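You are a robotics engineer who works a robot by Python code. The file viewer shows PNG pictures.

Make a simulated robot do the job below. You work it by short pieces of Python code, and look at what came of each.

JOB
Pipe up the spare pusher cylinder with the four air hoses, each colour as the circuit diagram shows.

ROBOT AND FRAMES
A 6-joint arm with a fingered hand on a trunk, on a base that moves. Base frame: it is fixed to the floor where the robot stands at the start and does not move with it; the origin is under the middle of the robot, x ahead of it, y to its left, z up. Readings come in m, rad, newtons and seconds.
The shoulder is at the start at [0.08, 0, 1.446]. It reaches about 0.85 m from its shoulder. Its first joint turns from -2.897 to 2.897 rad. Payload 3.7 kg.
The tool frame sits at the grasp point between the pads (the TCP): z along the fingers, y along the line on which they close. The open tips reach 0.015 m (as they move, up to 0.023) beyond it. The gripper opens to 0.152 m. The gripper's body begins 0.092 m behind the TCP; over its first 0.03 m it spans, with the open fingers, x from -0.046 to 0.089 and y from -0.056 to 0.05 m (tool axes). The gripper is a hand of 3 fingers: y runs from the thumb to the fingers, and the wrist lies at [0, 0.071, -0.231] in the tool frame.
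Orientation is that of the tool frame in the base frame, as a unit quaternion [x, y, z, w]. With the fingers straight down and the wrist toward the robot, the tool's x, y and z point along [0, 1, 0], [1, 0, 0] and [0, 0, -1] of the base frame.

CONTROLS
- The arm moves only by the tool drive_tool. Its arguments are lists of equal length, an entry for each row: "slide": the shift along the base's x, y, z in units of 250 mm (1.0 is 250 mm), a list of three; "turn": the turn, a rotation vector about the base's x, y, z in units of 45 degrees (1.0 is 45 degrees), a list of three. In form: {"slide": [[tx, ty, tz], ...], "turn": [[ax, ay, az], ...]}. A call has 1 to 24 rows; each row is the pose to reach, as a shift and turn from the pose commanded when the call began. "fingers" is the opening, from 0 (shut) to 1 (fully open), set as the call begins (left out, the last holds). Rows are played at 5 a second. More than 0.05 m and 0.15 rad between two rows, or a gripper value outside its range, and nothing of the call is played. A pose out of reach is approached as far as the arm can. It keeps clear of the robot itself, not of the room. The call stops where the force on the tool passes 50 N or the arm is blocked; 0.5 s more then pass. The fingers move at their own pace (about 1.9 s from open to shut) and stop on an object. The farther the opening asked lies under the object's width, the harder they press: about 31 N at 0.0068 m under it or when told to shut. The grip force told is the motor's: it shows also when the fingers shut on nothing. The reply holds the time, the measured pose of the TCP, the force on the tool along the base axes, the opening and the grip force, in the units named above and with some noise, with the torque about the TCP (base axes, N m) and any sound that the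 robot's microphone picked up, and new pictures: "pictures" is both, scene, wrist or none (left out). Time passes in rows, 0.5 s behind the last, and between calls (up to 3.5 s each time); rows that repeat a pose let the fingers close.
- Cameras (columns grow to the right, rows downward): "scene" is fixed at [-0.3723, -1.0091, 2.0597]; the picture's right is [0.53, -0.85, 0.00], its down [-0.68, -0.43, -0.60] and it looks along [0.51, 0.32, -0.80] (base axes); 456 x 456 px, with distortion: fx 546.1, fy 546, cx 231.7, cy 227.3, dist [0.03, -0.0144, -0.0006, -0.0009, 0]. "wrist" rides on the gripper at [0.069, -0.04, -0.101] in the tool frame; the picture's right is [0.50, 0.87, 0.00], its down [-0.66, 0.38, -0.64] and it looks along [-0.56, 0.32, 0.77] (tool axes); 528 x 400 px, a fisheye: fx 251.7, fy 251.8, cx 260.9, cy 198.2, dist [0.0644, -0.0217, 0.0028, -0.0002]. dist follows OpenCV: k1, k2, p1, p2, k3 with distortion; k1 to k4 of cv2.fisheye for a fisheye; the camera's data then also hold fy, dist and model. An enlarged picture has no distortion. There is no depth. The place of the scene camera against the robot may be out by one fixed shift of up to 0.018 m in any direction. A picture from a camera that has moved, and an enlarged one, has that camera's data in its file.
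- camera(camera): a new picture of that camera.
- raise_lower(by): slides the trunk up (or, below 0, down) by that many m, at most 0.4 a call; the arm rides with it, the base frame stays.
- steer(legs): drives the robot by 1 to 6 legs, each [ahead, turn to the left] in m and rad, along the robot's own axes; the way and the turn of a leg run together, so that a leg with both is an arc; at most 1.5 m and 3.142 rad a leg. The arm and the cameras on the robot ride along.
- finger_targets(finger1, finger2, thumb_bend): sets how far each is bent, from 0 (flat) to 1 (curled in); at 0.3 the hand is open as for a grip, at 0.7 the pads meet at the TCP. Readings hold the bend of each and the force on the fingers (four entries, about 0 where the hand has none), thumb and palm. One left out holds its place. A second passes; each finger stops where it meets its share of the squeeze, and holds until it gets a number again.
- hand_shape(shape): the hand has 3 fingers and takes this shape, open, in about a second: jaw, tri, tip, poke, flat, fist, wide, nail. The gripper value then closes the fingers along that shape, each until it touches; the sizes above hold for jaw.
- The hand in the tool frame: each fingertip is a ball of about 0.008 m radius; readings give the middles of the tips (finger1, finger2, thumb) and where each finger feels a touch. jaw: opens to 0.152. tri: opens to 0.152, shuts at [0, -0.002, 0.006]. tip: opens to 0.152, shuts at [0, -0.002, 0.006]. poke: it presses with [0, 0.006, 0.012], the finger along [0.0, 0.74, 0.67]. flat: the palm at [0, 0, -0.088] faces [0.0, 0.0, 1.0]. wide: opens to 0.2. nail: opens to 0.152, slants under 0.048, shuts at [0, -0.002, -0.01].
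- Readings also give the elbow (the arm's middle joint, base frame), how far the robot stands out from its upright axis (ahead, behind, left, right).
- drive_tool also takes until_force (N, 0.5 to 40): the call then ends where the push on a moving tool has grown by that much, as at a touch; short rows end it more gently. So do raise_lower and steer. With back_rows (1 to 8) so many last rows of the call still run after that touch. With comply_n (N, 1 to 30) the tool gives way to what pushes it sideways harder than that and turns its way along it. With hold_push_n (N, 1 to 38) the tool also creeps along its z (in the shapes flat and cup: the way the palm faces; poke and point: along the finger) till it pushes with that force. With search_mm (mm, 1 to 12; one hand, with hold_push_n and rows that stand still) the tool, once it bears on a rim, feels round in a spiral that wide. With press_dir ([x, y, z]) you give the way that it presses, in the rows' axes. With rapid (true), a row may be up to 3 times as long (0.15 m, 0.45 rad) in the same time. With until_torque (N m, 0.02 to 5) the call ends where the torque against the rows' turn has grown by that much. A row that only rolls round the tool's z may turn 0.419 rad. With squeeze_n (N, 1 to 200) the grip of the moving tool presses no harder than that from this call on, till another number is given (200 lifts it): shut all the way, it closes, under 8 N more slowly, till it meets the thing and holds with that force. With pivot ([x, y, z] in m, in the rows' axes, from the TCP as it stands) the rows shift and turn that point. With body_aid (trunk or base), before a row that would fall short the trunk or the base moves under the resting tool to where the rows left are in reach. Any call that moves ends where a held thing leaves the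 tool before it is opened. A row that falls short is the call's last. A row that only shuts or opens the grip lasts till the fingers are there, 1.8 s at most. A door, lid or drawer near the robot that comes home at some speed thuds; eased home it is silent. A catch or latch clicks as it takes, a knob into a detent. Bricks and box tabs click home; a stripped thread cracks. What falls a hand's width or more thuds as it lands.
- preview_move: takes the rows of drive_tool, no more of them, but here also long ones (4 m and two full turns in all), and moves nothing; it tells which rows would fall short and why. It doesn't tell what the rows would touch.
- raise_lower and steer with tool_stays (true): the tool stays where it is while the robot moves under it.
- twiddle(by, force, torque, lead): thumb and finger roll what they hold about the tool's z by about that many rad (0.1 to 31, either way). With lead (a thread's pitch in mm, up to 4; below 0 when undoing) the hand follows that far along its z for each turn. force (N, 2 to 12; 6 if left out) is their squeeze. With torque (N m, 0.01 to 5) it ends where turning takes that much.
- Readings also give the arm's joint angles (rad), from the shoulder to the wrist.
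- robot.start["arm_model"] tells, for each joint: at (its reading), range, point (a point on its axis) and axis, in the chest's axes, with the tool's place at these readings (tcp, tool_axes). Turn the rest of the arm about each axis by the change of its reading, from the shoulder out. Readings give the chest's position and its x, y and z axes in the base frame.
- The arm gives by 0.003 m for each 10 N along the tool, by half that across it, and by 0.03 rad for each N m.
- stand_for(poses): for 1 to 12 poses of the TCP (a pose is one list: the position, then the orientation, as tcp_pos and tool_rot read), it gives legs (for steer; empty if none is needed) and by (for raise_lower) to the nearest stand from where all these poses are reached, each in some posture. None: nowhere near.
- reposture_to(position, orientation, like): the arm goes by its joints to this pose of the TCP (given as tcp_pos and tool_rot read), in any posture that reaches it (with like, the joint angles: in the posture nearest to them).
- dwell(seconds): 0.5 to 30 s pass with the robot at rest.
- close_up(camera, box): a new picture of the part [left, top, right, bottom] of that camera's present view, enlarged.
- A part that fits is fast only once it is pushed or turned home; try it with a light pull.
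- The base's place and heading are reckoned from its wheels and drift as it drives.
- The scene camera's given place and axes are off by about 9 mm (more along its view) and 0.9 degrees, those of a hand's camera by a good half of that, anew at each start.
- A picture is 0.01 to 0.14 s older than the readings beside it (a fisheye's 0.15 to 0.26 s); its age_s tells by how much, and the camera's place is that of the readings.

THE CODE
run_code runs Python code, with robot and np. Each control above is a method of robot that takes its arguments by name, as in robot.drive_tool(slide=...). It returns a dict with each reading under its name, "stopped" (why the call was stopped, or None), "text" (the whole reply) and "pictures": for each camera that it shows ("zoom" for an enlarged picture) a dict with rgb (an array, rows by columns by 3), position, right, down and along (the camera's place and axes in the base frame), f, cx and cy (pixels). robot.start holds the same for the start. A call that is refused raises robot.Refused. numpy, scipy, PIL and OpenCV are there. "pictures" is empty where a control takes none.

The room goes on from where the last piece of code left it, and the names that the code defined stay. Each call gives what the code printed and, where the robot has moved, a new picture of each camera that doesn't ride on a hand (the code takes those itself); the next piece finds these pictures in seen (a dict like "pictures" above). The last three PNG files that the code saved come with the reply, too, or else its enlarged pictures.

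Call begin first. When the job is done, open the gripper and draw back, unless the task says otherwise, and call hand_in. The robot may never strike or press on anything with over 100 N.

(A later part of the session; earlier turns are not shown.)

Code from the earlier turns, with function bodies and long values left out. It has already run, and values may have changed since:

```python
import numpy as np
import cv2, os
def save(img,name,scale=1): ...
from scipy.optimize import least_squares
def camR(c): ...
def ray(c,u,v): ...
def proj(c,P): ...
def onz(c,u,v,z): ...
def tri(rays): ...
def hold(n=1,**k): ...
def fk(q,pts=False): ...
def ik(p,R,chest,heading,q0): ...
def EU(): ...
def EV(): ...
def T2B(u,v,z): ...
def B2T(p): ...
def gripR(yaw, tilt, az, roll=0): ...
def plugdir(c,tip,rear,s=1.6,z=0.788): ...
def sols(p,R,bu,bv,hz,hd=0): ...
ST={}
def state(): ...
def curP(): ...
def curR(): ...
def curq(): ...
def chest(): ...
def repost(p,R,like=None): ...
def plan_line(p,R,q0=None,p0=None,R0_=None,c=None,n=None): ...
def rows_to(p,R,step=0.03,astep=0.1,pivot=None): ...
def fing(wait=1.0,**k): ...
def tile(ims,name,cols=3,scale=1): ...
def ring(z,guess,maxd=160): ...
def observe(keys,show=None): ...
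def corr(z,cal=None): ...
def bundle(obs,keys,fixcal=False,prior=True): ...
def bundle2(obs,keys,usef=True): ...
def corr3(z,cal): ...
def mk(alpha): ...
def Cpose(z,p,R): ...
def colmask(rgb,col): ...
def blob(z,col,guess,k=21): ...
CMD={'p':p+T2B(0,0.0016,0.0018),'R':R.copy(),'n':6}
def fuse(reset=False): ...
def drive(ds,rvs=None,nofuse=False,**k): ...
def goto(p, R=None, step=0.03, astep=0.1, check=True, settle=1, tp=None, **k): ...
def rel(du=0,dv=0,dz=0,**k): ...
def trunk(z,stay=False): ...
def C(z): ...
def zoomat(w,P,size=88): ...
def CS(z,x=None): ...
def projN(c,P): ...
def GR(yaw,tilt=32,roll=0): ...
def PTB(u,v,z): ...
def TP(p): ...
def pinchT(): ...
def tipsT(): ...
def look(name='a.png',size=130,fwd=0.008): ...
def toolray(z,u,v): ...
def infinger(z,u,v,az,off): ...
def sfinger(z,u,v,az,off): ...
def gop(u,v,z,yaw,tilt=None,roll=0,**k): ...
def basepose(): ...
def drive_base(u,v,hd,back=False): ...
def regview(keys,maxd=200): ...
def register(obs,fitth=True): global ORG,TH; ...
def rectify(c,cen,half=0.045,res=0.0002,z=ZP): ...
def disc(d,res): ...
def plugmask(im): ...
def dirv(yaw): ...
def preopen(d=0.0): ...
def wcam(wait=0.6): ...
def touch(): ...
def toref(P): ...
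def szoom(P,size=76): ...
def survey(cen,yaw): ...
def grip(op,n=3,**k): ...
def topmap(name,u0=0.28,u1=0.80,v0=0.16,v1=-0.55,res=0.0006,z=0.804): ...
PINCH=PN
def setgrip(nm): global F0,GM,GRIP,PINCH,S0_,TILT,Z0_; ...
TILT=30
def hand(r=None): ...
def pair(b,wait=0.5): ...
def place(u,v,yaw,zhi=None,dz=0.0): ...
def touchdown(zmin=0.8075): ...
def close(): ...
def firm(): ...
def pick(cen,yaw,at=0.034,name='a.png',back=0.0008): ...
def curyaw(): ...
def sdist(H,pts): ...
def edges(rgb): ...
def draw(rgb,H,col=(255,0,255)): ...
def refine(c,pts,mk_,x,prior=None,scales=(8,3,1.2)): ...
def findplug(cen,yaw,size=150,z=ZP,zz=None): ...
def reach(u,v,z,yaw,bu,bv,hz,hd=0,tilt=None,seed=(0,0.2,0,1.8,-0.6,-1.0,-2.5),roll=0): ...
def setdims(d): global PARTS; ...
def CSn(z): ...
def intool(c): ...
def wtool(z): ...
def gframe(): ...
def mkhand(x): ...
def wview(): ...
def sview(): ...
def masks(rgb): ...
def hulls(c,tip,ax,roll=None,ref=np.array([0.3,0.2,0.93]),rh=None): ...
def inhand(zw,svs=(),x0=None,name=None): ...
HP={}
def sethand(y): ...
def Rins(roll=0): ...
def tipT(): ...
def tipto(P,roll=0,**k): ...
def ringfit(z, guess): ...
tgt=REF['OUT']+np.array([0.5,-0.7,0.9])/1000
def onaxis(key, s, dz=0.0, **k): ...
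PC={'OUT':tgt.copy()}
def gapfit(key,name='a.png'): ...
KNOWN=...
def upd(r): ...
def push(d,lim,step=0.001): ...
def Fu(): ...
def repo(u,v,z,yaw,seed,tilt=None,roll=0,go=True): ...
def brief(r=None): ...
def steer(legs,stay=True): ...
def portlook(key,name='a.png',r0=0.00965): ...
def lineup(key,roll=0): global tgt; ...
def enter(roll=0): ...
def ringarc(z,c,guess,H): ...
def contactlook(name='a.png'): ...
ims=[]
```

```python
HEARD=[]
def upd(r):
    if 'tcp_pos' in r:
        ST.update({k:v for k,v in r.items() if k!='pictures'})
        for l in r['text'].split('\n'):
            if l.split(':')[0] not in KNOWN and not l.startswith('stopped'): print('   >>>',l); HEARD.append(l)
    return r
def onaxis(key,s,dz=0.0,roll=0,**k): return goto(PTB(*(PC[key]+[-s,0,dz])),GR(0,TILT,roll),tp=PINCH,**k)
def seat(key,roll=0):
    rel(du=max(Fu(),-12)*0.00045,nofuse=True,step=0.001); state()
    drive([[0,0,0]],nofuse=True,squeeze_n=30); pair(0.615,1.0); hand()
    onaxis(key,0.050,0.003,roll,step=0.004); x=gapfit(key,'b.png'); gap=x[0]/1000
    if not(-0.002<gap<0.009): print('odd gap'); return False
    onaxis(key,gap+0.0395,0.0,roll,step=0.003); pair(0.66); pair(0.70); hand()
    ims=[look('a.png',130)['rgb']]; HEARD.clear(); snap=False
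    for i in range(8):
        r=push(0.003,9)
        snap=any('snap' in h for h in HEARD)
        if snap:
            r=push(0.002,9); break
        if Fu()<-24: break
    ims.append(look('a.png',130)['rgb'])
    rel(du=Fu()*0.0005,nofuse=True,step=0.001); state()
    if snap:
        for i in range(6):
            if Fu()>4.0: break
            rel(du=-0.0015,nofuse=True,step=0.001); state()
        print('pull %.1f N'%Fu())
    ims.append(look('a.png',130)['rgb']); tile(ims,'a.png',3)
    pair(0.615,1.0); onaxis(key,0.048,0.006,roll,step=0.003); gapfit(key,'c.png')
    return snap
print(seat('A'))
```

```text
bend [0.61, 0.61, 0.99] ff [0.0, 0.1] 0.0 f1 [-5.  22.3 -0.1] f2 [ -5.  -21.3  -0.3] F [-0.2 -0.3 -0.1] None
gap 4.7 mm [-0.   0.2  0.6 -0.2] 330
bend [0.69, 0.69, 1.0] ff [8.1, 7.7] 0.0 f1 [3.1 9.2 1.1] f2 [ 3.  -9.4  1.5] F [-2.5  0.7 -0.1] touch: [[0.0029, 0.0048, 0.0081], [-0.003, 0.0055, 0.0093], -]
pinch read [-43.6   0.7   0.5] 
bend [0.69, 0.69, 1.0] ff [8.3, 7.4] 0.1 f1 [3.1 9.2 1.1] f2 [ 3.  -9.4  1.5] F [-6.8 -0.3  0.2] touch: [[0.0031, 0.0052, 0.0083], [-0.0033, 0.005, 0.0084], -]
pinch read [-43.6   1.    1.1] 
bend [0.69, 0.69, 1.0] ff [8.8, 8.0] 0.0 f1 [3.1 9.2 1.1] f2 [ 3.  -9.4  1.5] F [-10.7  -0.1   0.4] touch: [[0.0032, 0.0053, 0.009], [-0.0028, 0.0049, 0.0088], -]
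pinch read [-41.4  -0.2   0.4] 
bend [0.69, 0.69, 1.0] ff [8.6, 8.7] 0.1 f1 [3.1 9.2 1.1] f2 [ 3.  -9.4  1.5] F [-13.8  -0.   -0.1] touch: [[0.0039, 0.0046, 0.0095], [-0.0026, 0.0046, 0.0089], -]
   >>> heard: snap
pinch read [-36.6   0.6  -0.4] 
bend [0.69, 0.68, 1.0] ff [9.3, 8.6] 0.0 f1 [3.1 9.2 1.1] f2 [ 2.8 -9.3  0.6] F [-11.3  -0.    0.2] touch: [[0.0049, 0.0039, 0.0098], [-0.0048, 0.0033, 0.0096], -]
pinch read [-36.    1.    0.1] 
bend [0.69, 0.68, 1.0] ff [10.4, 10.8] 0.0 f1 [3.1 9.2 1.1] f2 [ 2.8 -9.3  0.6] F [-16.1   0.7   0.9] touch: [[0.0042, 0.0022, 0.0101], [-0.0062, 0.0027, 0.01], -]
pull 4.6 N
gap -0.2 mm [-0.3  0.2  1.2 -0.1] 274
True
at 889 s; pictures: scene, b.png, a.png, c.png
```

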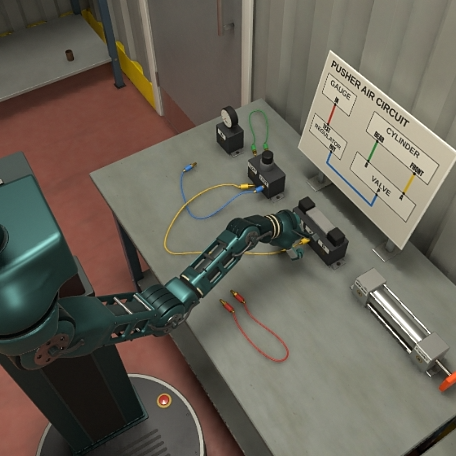

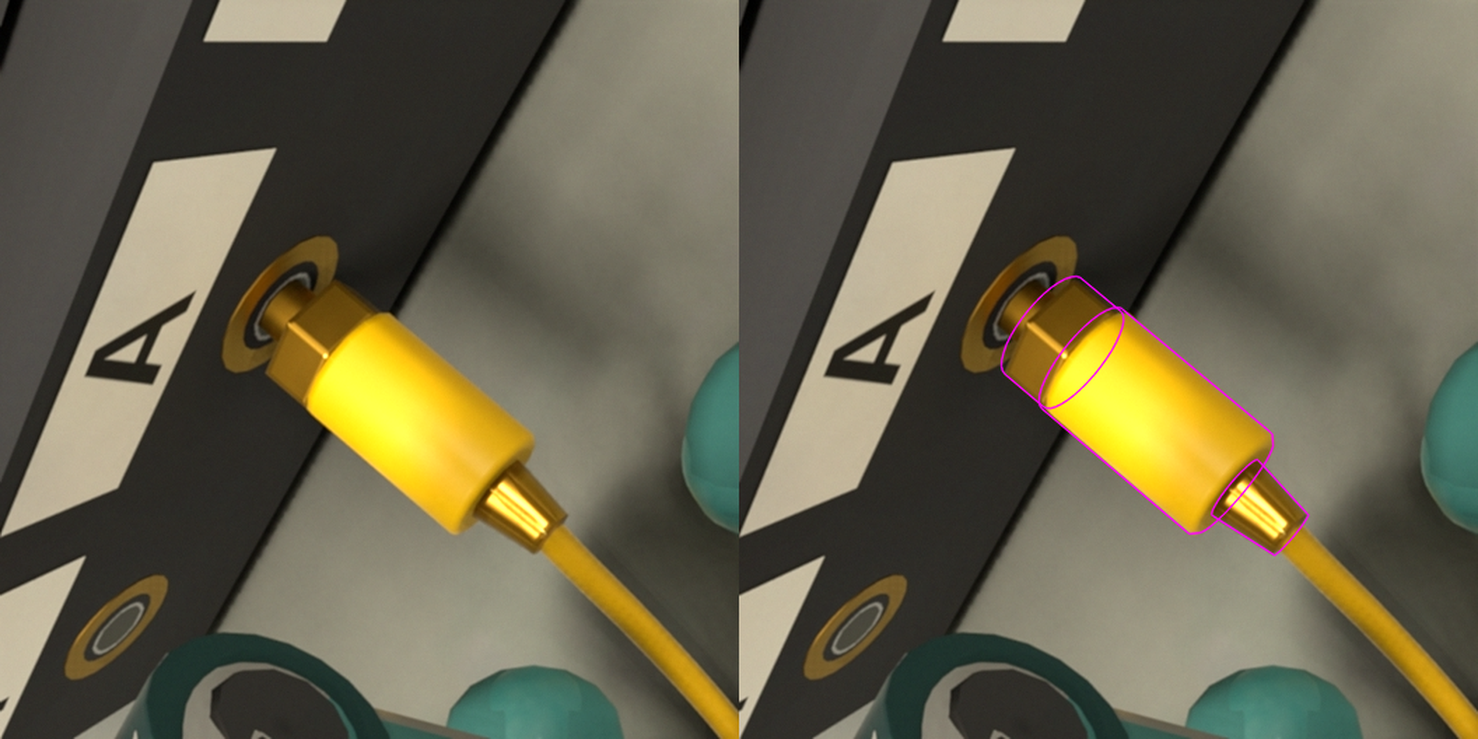

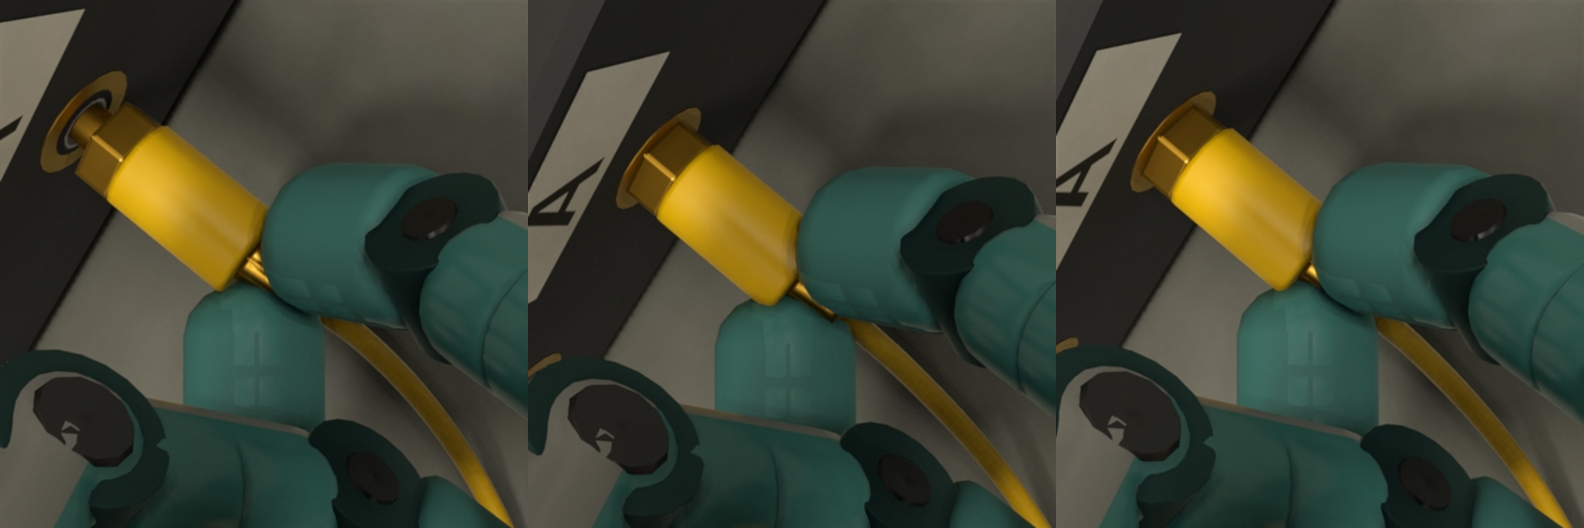

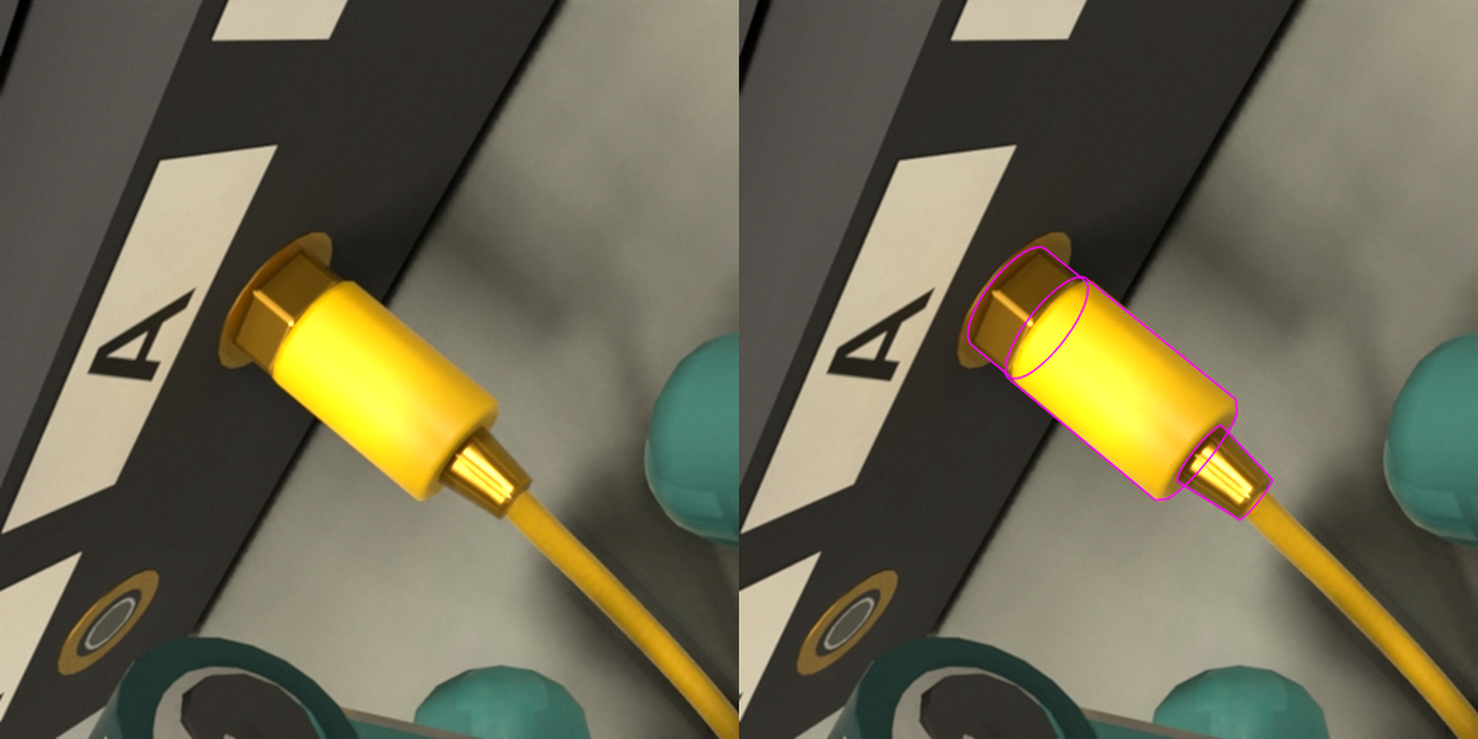

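```python
def slide_base(v,u=0.025,stay=False):
    bu,bv,h=basepose(); d=bv-v
    a=-90+np.clip(np.degrees(np.arctan2(u-bu,abs(d)))*np.sign(d),-3,3)
    legs=([[0,a-h]] if abs(a-h)>0.7 else [])+[[d,0]]
    return steer(legs,stay)
rel(dz=0.04,du=-0.015,step=0.01); gop(0.58,-0.45,0.97,-15)
slide_base(-0.12)
state(); topmap('a.png',0.30,0.80,0.16,-0.55,0.0006)
```

```text
t 895.2 pinch [ 0.5725 -0.066   0.9704] F [-0.  -0.3  0.5] q [-1.981, 0.534, 0.0, 1.815, -0.632, -1.271, -2.679] stop None chestz 1.2606
base [  0.024  -0.13  -88.318]
at 896 s; pictures: scene, a.png
```

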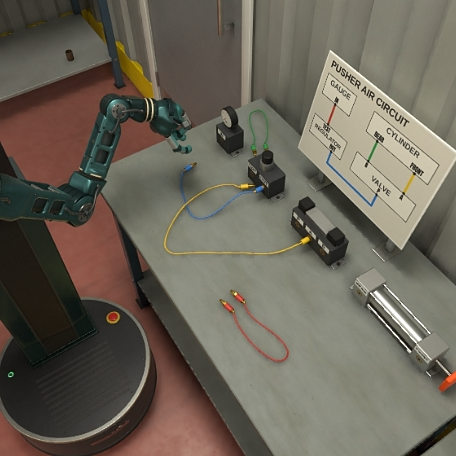

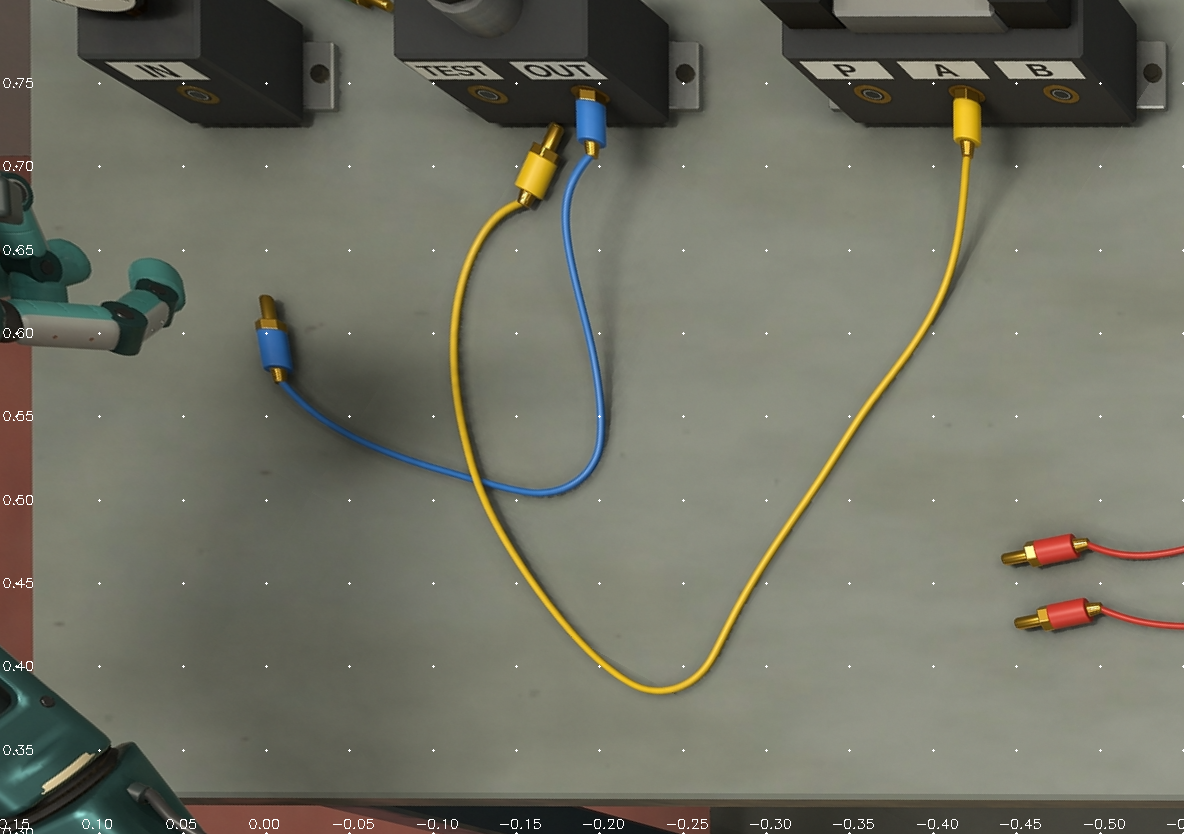

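```python
trunk(1.24); gop(0.62,-0.13,0.89,-15); o,ims=regview(['IN','TEST'],150)
gop(0.62,-0.05,0.89,-15); o2,ims2=regview(['IN','TEST'],150); tile(ims+ims2,'b.png',4); register(o+o2)
gop(0.66,-0.15,0.87,-22); brief()
tip,yaw,im=survey(np.array([0.70,-0.166]),-22); tile([wcam()['rgb'],im],'a.png',2,1.3)
```

```text
registered [ 0.0021 -0.0075  0.0088] res [('TEST', 0.8), ('IN', 1.0)] base [  0.021  -0.116 -88.824]
t 901.8 pinch [ 0.6597 -0.1502  0.87  ] F [-0.  -0.1 -0.1] q [-1.772, 0.632, 0.0, 1.29, -0.731, -0.92, -2.409] stop None chestz 1.2417
plug tip [ 724.6 -179.5] yaw -24.2 score 2335 inliers 260
at 904 s; pictures: scene, b.png, a.png
```

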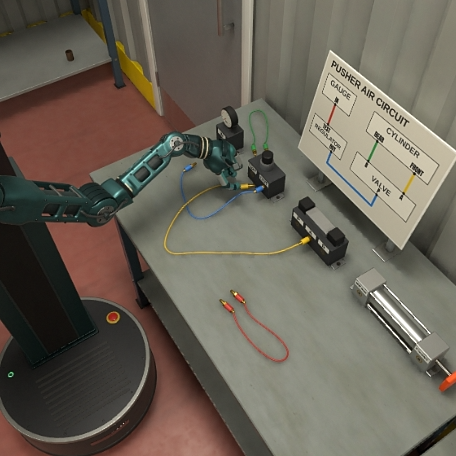

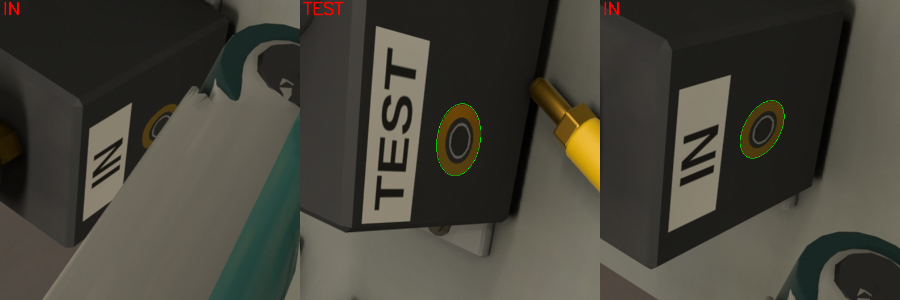

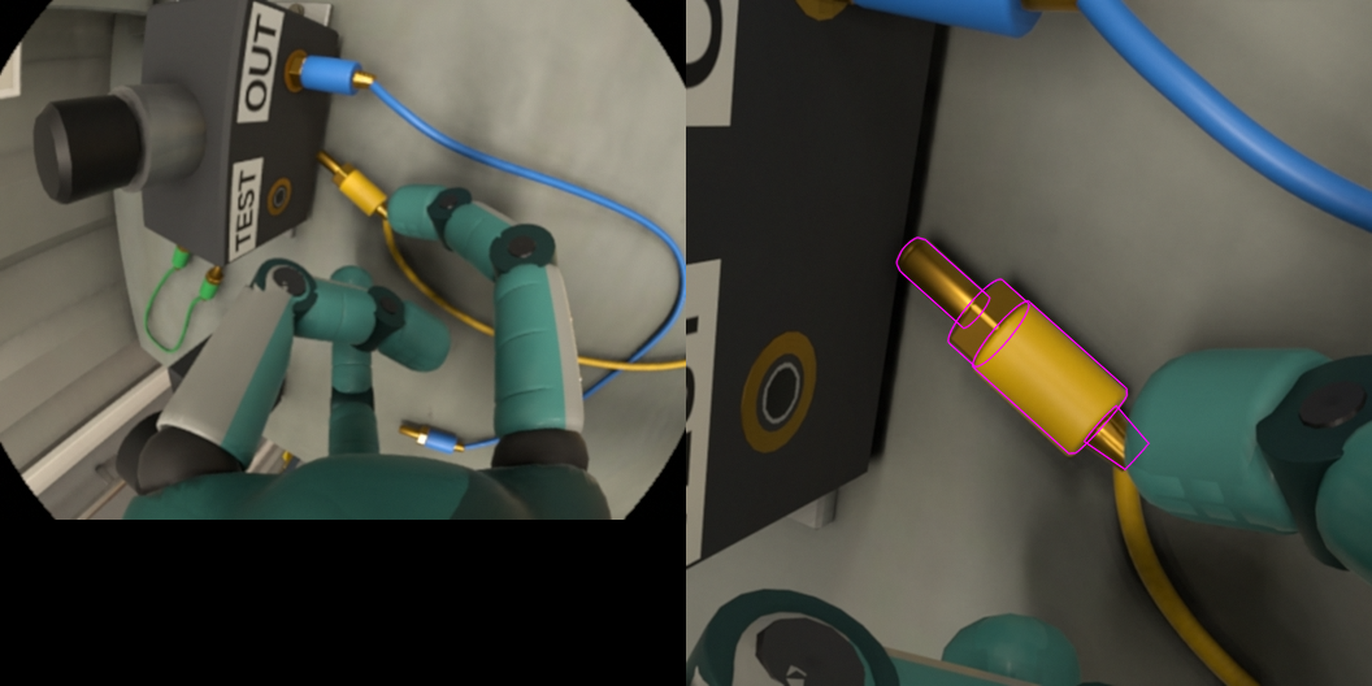

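```python
def close(du=0.0):
    drive([[0,0,0]],nofuse=True,squeeze_n=16); pair(0.665,0.5); hand(); pair(0.715,0.5); hand()
    r=rel(du=du,dz=0.008,step=0.002,nofuse=True); state(); hand()
    return min(ST['finger forces'][:2])>1.5
def liftoff(back):
    z=pinchT()[2]+back
    for i in range(3):
        d=z-pinchT()[2]
        if d<0.0003: break
        p0=CMD['p'].copy(); r=drive([[0,0,d]],nofuse=True)
        if not r['stopped']: break
def grab(tip,yaw,at=0.035,name='a.png',back=0.0008,du=0.0,im=None):
    g=tip-dirv(yaw)*at
    gop(g[0],g[1],0.826,yaw,step=0.006,until_force=4); gop(g[0],g[1],0.814,yaw,step=0.002,until_force=2.5); pair(0.638); touchdown()
    liftoff(back); state(); hand()
    a=look(name,160)['rgb']; ok=close(du); b=look(name,160)['rgb']; tile(([im] if im is not None else [])+[a,b],name,3); print('held',ok)
    return ok
def pick(cen,yaw,at=0.035,name='a.png',back=0.0008,du=0.0):
    pair(0.61)
    tip,yaw,im=survey(np.array(cen),yaw)
    if np.linalg.norm(tip-dirv(yaw)*0.026-np.array(cen))>0.008 or abs((yaw-curyaw()+180)%360-180)>8:
        tip,yaw,im=survey(tip-dirv(yaw)*0.026,yaw)
    return grab(tip,yaw,at,name,back,du,im),yaw
ok=grab(tip,yaw,du=-0.008)
if ok:
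    rel(du=-0.02,dz=0.02,step=0.008); firm(); zw=wview(); y=inhand(zw,name='b.png'); sethand(y)
```

```text
bend [0.63, 0.63, 0.99] ff [0.0, 0.8] 0.0 f1 [-3.3 18.9 -0.9] f2 [ -3.4 -18.9  -0.7] F [ 0.1 -0.4  1.1] touch: [-, [-0.0146, 0.0137, 0.0145], -]
down at [ 0.6926 -0.1652  0.8115]
bend [0.63, 0.62, 1.0] ff [0.1, 0.5] 0.0 f1 [-2.4 17.5  0.4] f2 [ -3.9 -20.7  -0.7] F [-0.3 -0.3  0. ] touch: [-, [-0.0169, 0.0157, 0.0159], -]
bend [0.65, 0.67, 1.0] ff [1.0, 1.3] 0.0 f1 [-1.1 14.9 -0.4] f2 [  0.4 -12.7   0.7] F [-0.1  0.   0.3] touch: [[0.0088, 0.009, 0.0087], [-0.0046, 0.0094, 0.0076], -]
bend [0.64, 0.68, 1.0] ff [7.9, 4.3] 0.1 f1 [ 0.  14.9  3.7] f2 [ 2.  -9.6  1. ] F [-1.4 -0.3  3.9] touch: [[0.0103, 0.0106, 0.0152], [-0.0046, 0.0074, 0.0098], -]
bend [0.64, 0.68, 1.0] ff [3.6, 3.4] 0.1 f1 [-0.2 14.4  4.8] f2 [ 2.6 -9.7  1.5] F [ 0.1 -0.  -0.1] touch: [[0.0091, 0.0085, 0.0131], [-0.0039, 0.0077, 0.0099], -]
held True
bend [0.63, 0.7, 1.0] ff [10.0, 9.9] 0.1 f1 [-1.  16.2  3.5] f2 [ 3.2 -8.2 -2.2] F [ 0.3 -0.3 -0.1] touch: [[0.0107, 0.0089, 0.0111], [-0.0038, 0.0077, 0.014], -]
in hand: tip fwd 35.7 right 7.7 up -5.3  yaw(right) 6.9 pitch(up) -0.9 [-0.04 -0.02 43.38 -0.08] [490]
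at 925 s; pictures: scene, a.png, b.png
```

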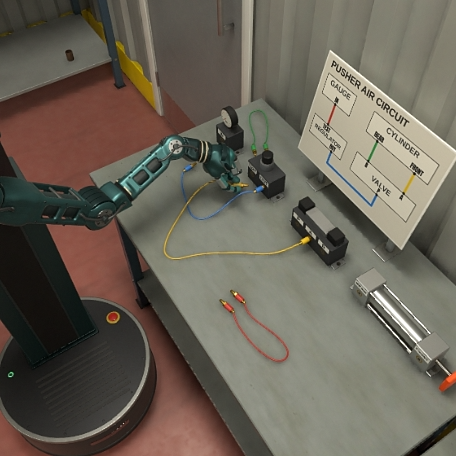

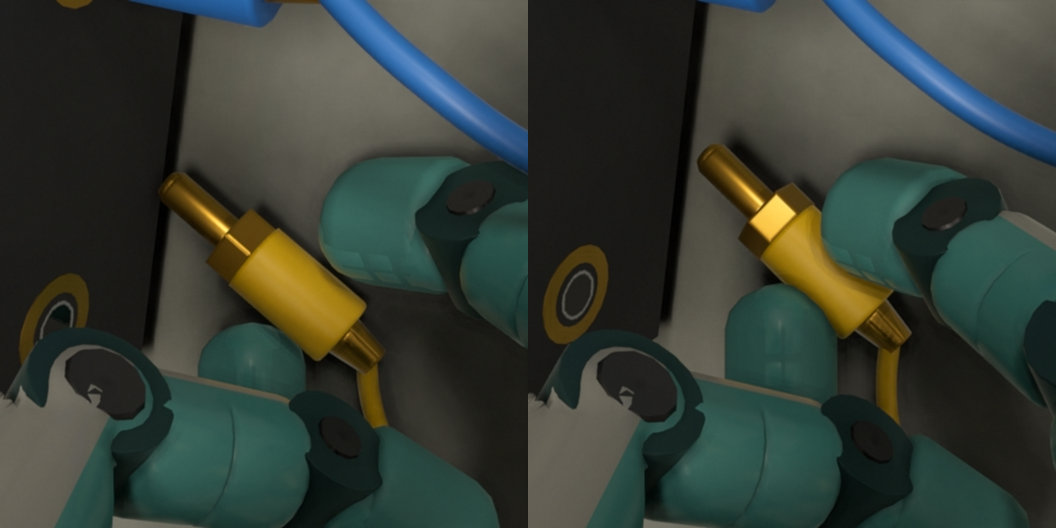

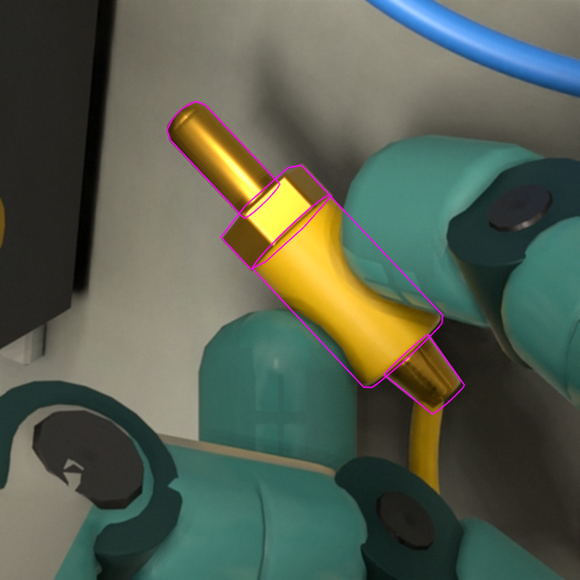

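```python
gop(0.60,-0.14,0.95,-20,step=0.012); gop(0.56,-0.10,1.05,-20,step=0.015); trunk(1.45); brief(); hand()
s=robot.camera(camera='scene')['pictures']['scene']['rgb']
slide_base(-0.53); hand(); s2=robot.camera(camera='scene')['pictures']['scene']['rgb']
tile([s,s2],'a.png',2,1.5)
```

```text
t 933.1 pinch [ 0.5603 -0.0997  1.2569] F [-0.2  0.  -0.2] q [-1.939, 0.723, 0.0, 1.941, -0.686, -1.555, -2.822] stop None chestz 1.4469
bend [0.63, 0.7, 1.0] ff [10.0, 10.1] 0.1 f1 [-1.  16.2  3.5] f2 [ 3.2 -8.2 -2.2] F [-0.2  0.  -0.2] touch: [[0.01, 0.0092, 0.0107], [-0.0038, 0.0084, 0.0127], -]
t 936.1 pinch [ 0.5715 -0.4986  1.2568] F [-0.2  0.  -0.2] q [-1.939, 0.724, 0.0, 1.941, -0.686, -1.555, -2.824] stop None chestz 1.4463
base [  0.034  -0.511 -89.225]
bend [0.63, 0.7, 1.0] ff [9.8, 10.1] 0.0 f1 [-1.  16.2  3.5] f2 [ 3.2 -8.2 -2.2] F [-0.2  0.  -0.2] touch: [[0.0098, 0.0087, 0.0111], [-0.0041, 0.0088, 0.0117], -]
at 936 s; pictures: scene, a.png
```

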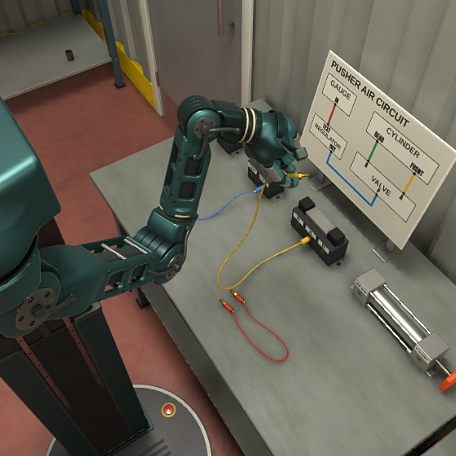

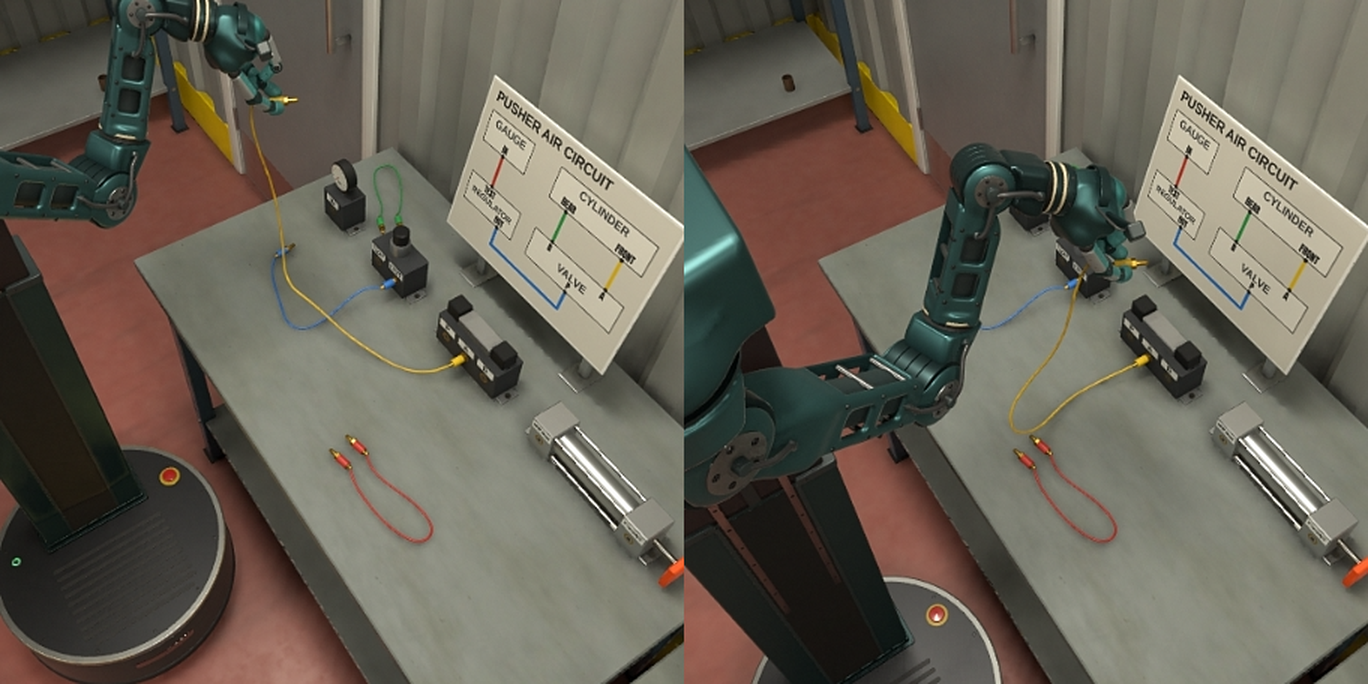

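```python
gop(0.42,-0.58,1.22,-75,step=0.015,tilt=45); w=wcam(); brief()
im=w['rgb'].copy(); c=C(w)
for v in np.arange(-0.8,-1.5,-0.1):
    for u in (-0.28,0.03,0.31):
        p=proj(c,PTB(u,v,0)); cv2.circle(im,(int(p[0]),int(p[1])),2,(255,255,0),-1)
save(im,'a.png',2)
```

```text
t 941.6 pinch [ 0.4189 -0.5795  1.2204] F [-0.2  0.2 -0.5] q [-2.133, 0.51, 0.0, 1.93, -1.759, -1.838, -2.45] stop None chestz 1.4479
at 942 s; pictures: scene, a.png
```

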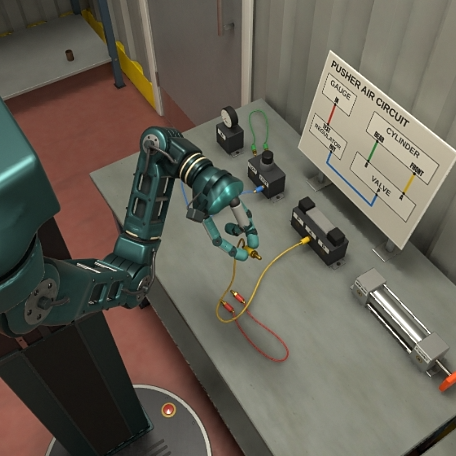

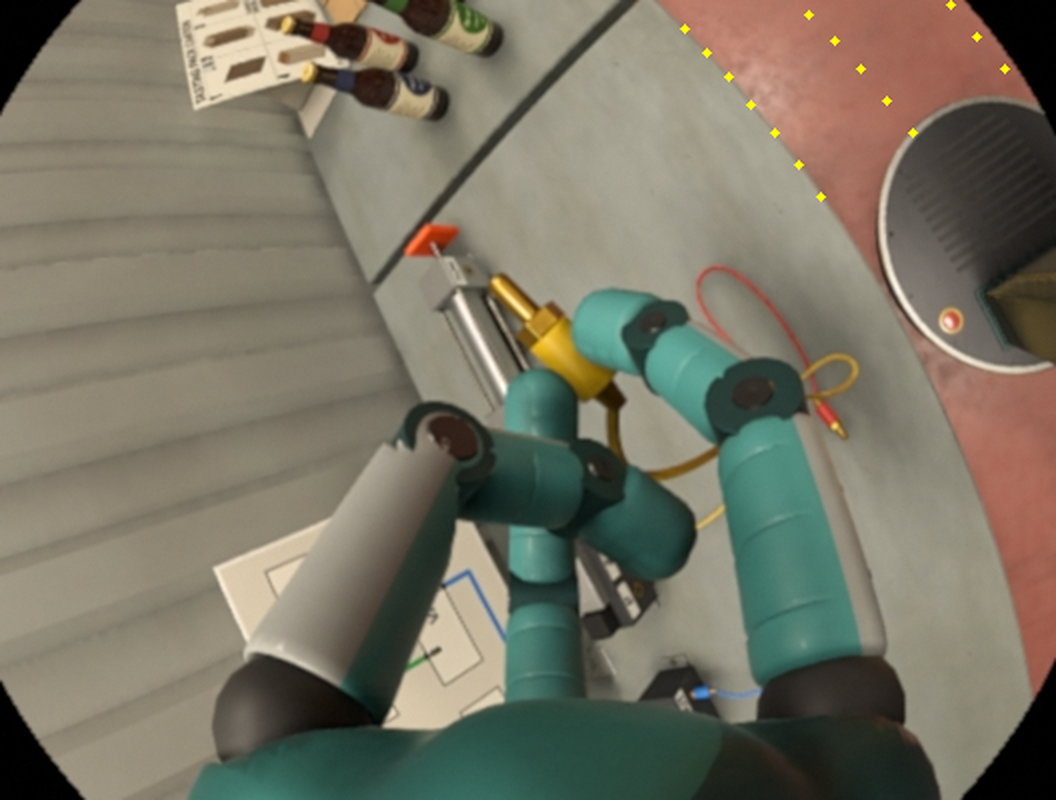

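```python
import inspect
print(brief() if False else '')
try:
    state()
except Exception as e: print(e)
print(pinchT(), curyaw(), basepose())
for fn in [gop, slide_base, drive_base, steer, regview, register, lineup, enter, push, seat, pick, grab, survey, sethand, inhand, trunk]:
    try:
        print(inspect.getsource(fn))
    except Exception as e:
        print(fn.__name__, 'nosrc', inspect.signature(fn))
```

```text
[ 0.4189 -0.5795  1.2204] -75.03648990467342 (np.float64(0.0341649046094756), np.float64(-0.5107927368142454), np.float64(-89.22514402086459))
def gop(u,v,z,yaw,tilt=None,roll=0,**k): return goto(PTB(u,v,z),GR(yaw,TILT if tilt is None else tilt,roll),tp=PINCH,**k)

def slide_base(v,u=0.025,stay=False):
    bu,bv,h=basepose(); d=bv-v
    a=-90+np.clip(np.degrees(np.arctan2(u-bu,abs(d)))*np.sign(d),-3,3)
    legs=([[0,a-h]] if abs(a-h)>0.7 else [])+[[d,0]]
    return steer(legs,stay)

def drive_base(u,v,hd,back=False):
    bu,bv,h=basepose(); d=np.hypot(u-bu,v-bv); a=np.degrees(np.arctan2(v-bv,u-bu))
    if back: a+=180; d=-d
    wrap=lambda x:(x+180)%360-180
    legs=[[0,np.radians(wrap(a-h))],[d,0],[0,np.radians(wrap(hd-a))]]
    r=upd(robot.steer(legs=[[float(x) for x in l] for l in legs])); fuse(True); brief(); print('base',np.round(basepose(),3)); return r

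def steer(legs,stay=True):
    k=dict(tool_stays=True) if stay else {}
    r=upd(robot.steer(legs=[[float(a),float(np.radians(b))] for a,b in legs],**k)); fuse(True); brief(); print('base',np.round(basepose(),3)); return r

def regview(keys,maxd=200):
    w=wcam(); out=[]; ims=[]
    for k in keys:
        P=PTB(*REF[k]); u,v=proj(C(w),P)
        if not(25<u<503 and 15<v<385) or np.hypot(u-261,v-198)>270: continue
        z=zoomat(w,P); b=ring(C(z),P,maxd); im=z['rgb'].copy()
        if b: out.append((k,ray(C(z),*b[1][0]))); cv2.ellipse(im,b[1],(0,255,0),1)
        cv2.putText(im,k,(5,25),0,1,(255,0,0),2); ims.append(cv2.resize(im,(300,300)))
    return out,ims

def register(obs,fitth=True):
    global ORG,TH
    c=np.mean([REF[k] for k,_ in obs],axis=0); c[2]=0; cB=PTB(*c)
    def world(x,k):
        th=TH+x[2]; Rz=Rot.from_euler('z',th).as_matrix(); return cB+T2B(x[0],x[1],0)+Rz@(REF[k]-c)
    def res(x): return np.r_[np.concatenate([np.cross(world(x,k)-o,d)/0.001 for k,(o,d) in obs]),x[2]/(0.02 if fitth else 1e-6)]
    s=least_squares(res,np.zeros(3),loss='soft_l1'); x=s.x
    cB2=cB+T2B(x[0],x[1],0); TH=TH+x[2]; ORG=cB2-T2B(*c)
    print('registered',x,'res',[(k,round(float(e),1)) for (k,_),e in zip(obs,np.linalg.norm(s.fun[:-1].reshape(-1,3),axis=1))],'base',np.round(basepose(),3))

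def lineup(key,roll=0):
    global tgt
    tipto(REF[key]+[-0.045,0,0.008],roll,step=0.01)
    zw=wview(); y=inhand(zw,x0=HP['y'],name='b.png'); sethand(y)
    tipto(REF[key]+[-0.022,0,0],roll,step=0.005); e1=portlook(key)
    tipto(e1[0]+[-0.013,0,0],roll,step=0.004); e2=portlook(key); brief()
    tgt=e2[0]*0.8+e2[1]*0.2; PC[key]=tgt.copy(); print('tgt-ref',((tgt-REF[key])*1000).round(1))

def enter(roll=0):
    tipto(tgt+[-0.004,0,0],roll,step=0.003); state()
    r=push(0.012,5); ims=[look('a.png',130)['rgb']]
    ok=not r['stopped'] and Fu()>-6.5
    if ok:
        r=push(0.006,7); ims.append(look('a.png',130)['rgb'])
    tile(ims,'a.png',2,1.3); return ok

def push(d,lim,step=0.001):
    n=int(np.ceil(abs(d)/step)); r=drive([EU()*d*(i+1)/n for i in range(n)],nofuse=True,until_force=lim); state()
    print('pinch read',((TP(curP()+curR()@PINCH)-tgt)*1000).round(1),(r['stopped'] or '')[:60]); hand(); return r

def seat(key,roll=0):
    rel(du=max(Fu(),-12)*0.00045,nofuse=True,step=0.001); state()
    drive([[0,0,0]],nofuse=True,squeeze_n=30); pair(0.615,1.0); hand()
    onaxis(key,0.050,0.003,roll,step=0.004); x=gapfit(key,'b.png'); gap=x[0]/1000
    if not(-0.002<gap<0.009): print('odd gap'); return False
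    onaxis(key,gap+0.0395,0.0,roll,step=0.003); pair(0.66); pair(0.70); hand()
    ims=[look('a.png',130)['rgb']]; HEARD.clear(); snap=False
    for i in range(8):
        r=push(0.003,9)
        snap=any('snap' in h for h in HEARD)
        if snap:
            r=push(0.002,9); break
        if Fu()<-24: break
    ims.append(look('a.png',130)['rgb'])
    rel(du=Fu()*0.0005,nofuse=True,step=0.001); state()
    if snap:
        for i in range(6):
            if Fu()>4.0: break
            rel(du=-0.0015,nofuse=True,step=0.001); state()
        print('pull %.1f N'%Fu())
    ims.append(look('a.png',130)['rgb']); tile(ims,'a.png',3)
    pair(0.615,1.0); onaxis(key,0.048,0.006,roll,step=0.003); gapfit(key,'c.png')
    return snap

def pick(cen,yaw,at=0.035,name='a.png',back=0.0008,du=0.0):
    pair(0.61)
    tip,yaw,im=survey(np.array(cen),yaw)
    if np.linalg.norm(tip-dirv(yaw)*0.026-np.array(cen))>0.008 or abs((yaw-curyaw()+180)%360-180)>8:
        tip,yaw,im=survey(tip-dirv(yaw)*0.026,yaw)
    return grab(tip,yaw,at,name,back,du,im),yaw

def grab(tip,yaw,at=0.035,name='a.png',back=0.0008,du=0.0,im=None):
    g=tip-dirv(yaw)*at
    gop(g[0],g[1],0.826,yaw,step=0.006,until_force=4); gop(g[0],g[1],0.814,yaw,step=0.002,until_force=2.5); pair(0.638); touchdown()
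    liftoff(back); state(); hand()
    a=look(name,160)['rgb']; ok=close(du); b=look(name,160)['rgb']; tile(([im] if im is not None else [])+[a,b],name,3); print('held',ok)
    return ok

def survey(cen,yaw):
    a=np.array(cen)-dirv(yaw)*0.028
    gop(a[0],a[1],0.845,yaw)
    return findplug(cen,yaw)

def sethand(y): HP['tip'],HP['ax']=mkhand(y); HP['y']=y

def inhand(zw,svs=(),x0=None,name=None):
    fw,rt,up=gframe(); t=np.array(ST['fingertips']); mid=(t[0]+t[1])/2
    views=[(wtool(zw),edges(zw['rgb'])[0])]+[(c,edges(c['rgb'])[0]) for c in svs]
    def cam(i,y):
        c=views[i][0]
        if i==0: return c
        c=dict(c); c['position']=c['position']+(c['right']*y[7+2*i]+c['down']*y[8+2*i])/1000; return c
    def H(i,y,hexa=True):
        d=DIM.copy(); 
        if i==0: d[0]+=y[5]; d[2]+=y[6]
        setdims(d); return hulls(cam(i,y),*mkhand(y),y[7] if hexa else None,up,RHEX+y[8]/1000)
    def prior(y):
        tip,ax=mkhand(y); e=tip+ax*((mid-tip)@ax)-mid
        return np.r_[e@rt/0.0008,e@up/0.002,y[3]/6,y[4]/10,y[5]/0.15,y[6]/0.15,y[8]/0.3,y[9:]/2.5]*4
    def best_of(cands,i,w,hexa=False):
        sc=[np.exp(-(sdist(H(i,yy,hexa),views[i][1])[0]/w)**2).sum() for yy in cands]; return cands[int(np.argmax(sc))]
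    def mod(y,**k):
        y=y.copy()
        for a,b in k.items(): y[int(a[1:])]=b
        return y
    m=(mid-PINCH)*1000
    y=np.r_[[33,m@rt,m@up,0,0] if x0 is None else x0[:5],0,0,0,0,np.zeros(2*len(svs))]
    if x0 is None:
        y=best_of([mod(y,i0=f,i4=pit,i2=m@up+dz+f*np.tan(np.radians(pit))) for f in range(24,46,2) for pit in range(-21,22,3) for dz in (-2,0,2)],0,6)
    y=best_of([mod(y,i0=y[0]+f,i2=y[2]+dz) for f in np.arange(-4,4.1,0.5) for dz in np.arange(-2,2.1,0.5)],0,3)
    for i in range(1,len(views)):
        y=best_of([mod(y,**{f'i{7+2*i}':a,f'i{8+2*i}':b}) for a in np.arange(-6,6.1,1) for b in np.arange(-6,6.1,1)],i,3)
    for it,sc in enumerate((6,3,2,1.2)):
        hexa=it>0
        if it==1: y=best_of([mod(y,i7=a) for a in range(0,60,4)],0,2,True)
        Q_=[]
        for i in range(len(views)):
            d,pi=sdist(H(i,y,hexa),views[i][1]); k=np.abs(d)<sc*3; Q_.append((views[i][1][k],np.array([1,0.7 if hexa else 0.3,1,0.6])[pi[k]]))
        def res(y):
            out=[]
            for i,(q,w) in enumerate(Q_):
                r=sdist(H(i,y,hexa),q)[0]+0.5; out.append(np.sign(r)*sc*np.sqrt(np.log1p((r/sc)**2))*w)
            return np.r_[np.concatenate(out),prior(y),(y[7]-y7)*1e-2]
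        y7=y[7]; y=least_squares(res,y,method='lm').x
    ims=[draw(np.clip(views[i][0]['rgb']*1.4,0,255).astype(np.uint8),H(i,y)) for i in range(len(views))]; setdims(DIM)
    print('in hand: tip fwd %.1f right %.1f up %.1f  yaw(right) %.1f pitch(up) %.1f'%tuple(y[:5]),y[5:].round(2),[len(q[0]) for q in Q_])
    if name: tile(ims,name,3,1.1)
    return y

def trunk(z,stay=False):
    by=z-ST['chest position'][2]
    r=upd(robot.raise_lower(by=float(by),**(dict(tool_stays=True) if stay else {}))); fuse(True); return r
at 942 s; pictures: scene
```

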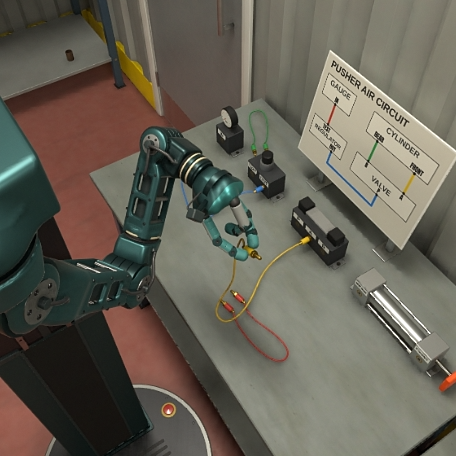

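```python
for bv in (-0.90,-0.95,-1.0):
  for hz in (1.22,1.26):
    print(bv,hz, reach(0.675,-0.855,0.842,0,0.034,bv-0.08,hz,-90), '|', reach(0.61,-0.80,0.88,-8,0.034,bv-0.08,hz,-90),'|', reach(0.61,-0.66,0.88,-8,0.034,bv-0.08,hz,-90))
print(reach(0.57,-0.42,1.2,-20,0.034,-0.591,1.448,-90))
print(reach(0.57,-0.42,1.25,-20,0.034,-0.591,1.448,-90))
print(reach(0.57,-0.42,1.1,-20,0.034,-0.591,1.3,-90))
```

```text
-0.9 1.22 [-1.98  0.71  1.11 -0.6  -0.73 -2.52] e=0.000 el=0.98 | [-2.18  0.68  1.32 -0.82 -1.07 -2.35] e=0.000 el=0.98 | [-2.38  1.19  0.24 -1.24 -0.93 -1.65] e=0.002 el=1.13
-0.9 1.26 [-1.98  0.7   0.98 -0.72 -0.61 -2.37] e=0.000 el=1.02 | [-2.18  0.65  1.22 -0.88 -0.98 -2.24] e=0.000 el=1.01 | [-2.37  1.12  0.24 -1.3  -0.88 -1.55] e=0.011 el=1.14
-0.95 1.22 [-2.07  0.8   0.93 -0.76 -0.71 -2.33] e=0.000 el=1.01 | [-2.26  0.78  1.11 -0.92 -1.06 -2.21] e=0.000 el=1.00 | [-2.42  1.19  0.24 -1.26 -0.89 -1.59] e=0.028 el=1.13
-0.95 1.26 [-2.07  0.81  0.76 -0.92 -0.6  -2.13] e=0.000 el=1.05 | [-2.26  0.76  1.   -0.99 -0.98 -2.08] e=0.000 el=1.04 | [-2.41  1.13  0.24 -1.31 -0.84 -1.5 ] e=0.037 el=1.15
-1.0 1.22 [-2.15  0.94  0.64 -0.97 -0.67 -2.07] e=0.000 el=1.05 | [-2.33  0.93  0.81 -1.04 -1.03 -2.02] e=0.000 el=1.04 | [-2.45  1.2   0.24 -1.28 -0.85 -1.53] e=0.055 el=1.13
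-1.0 1.26 [-2.15  1.05  0.24 -1.36 -0.55 -1.59] e=0.002 el=1.12 | [-2.33  0.94  0.64 -1.13 -0.95 -1.84] e=0.000 el=1.09 | [-2.45  1.14  0.24 -1.33 -0.8  -1.45] e=0.064 el=1.15
[-2.26  0.78  1.5  -0.96 -1.43 -2.42] e=0.000 el=1.23
[-2.26  0.87  1.53 -0.95 -1.5  -2.52] e=0.000 el=1.25
[-2.26  0.86  1.53 -0.95 -1.5  -2.51] e=0.000 el=1.11
at 942 s; pictures: none, as the robot has not moved
```

```python
gop(0.55,-0.47,1.25,-22,step=0.015,astep=0.07); state(); hand(); brief()
save(szoom(PTB(0.52,-0.5,0.9),150)['rgb'],'a.png')
```

```text
bend [0.63, 0.7, 1.0] ff [9.8, 10.1] 0.0 f1 [-1.  16.2  3.5] f2 [ 3.2 -8.2 -2.2] F [-0.  -0.  -0.4] touch: [[0.0098, 0.0093, 0.0108], [-0.004, 0.0081, 0.013], -]
t 946.2 pinch [ 0.55   -0.4704  1.2508] F [-0.  -0.  -0.4] q [-2.033, 0.7, 0.0, 1.958, -0.796, -1.583, -2.779] stop None chestz 1.4479
at 946 s; pictures: scene, a.png
```

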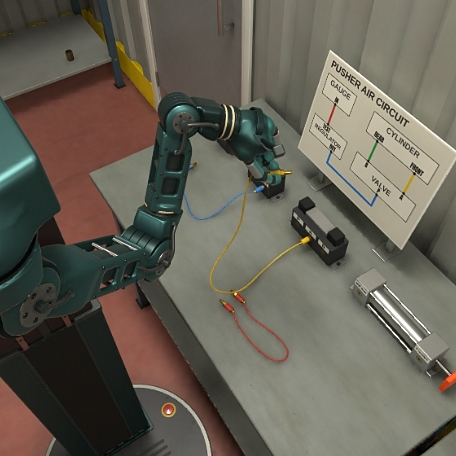

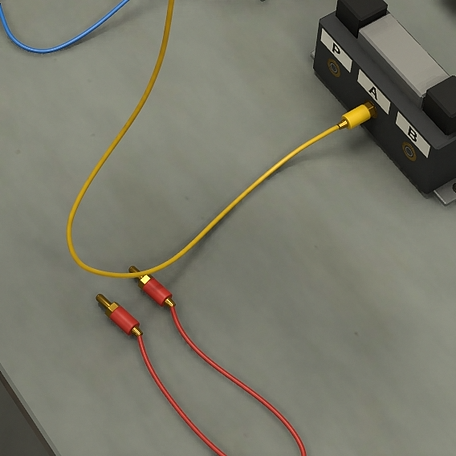

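```python
gop(0.60,-0.48,1.27,-20,step=0.015,astep=0.07); brief()
slide_base(-0.72,0.03); hand()
save(szoom(PTB(0.52,-0.55,0.9),170)['rgb'],'a.png')
```

```text
t 948.1 pinch [ 0.6001 -0.4796  1.2698] F [-0.  -0.  -0.4] q [-1.95, 0.813, 0.0, 1.784, -0.689, -1.51, -2.784] stop None chestz 1.4479
t 950.7 pinch [ 0.5957 -0.7015  1.2692] F [-0.  -0.  -0.4] q [-1.95, 0.812, 0.0, 1.785, -0.689, -1.508, -2.784] stop None chestz 1.4474
base [  0.032  -0.708 -91.288]
bend [0.63, 0.7, 1.0] ff [9.8, 10.1] 0.0 f1 [-1.  16.2  3.5] f2 [ 3.2 -8.2 -2.2] F [-0.  -0.  -0.4] touch: [[0.0105, 0.0092, 0.0114], [-0.0039, 0.008, 0.0127], -]
at 951 s; pictures: scene, a.png
```

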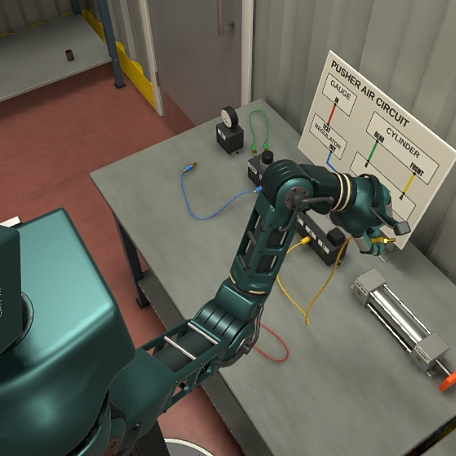

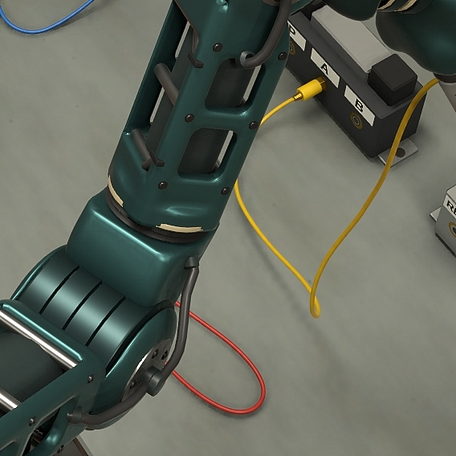

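```python
trunk(1.38); brief()
slide_base(-0.91,0.03); hand()
w=wcam(); save(w['rgb'],'a.png')
```

```text
t 952.7 pinch [ 0.5964 -0.7014  1.2033] F [-0.  -0.  -0.4] q [-1.951, 0.815, 0.0, 1.785, -0.689, -1.511, -2.786] stop None chestz 1.3791
t 955.3 pinch [ 0.593  -0.8904  1.201 ] F [-0.  -0.  -0.4] q [-1.95, 0.813, 0.0, 1.785, -0.689, -1.51, -2.786] stop None chestz 1.3788
base [  0.028  -0.903 -90.715]
bend [0.63, 0.7, 1.0] ff [9.9, 10.2] 0.0 f1 [-1.  16.2  3.5] f2 [ 3.2 -8.2 -2.2] F [-0.  -0.  -0.4] touch: [[0.01, 0.0085, 0.0113], [-0.0035, 0.008, 0.0123], -]
at 956 s; pictures: scene, a.png
```

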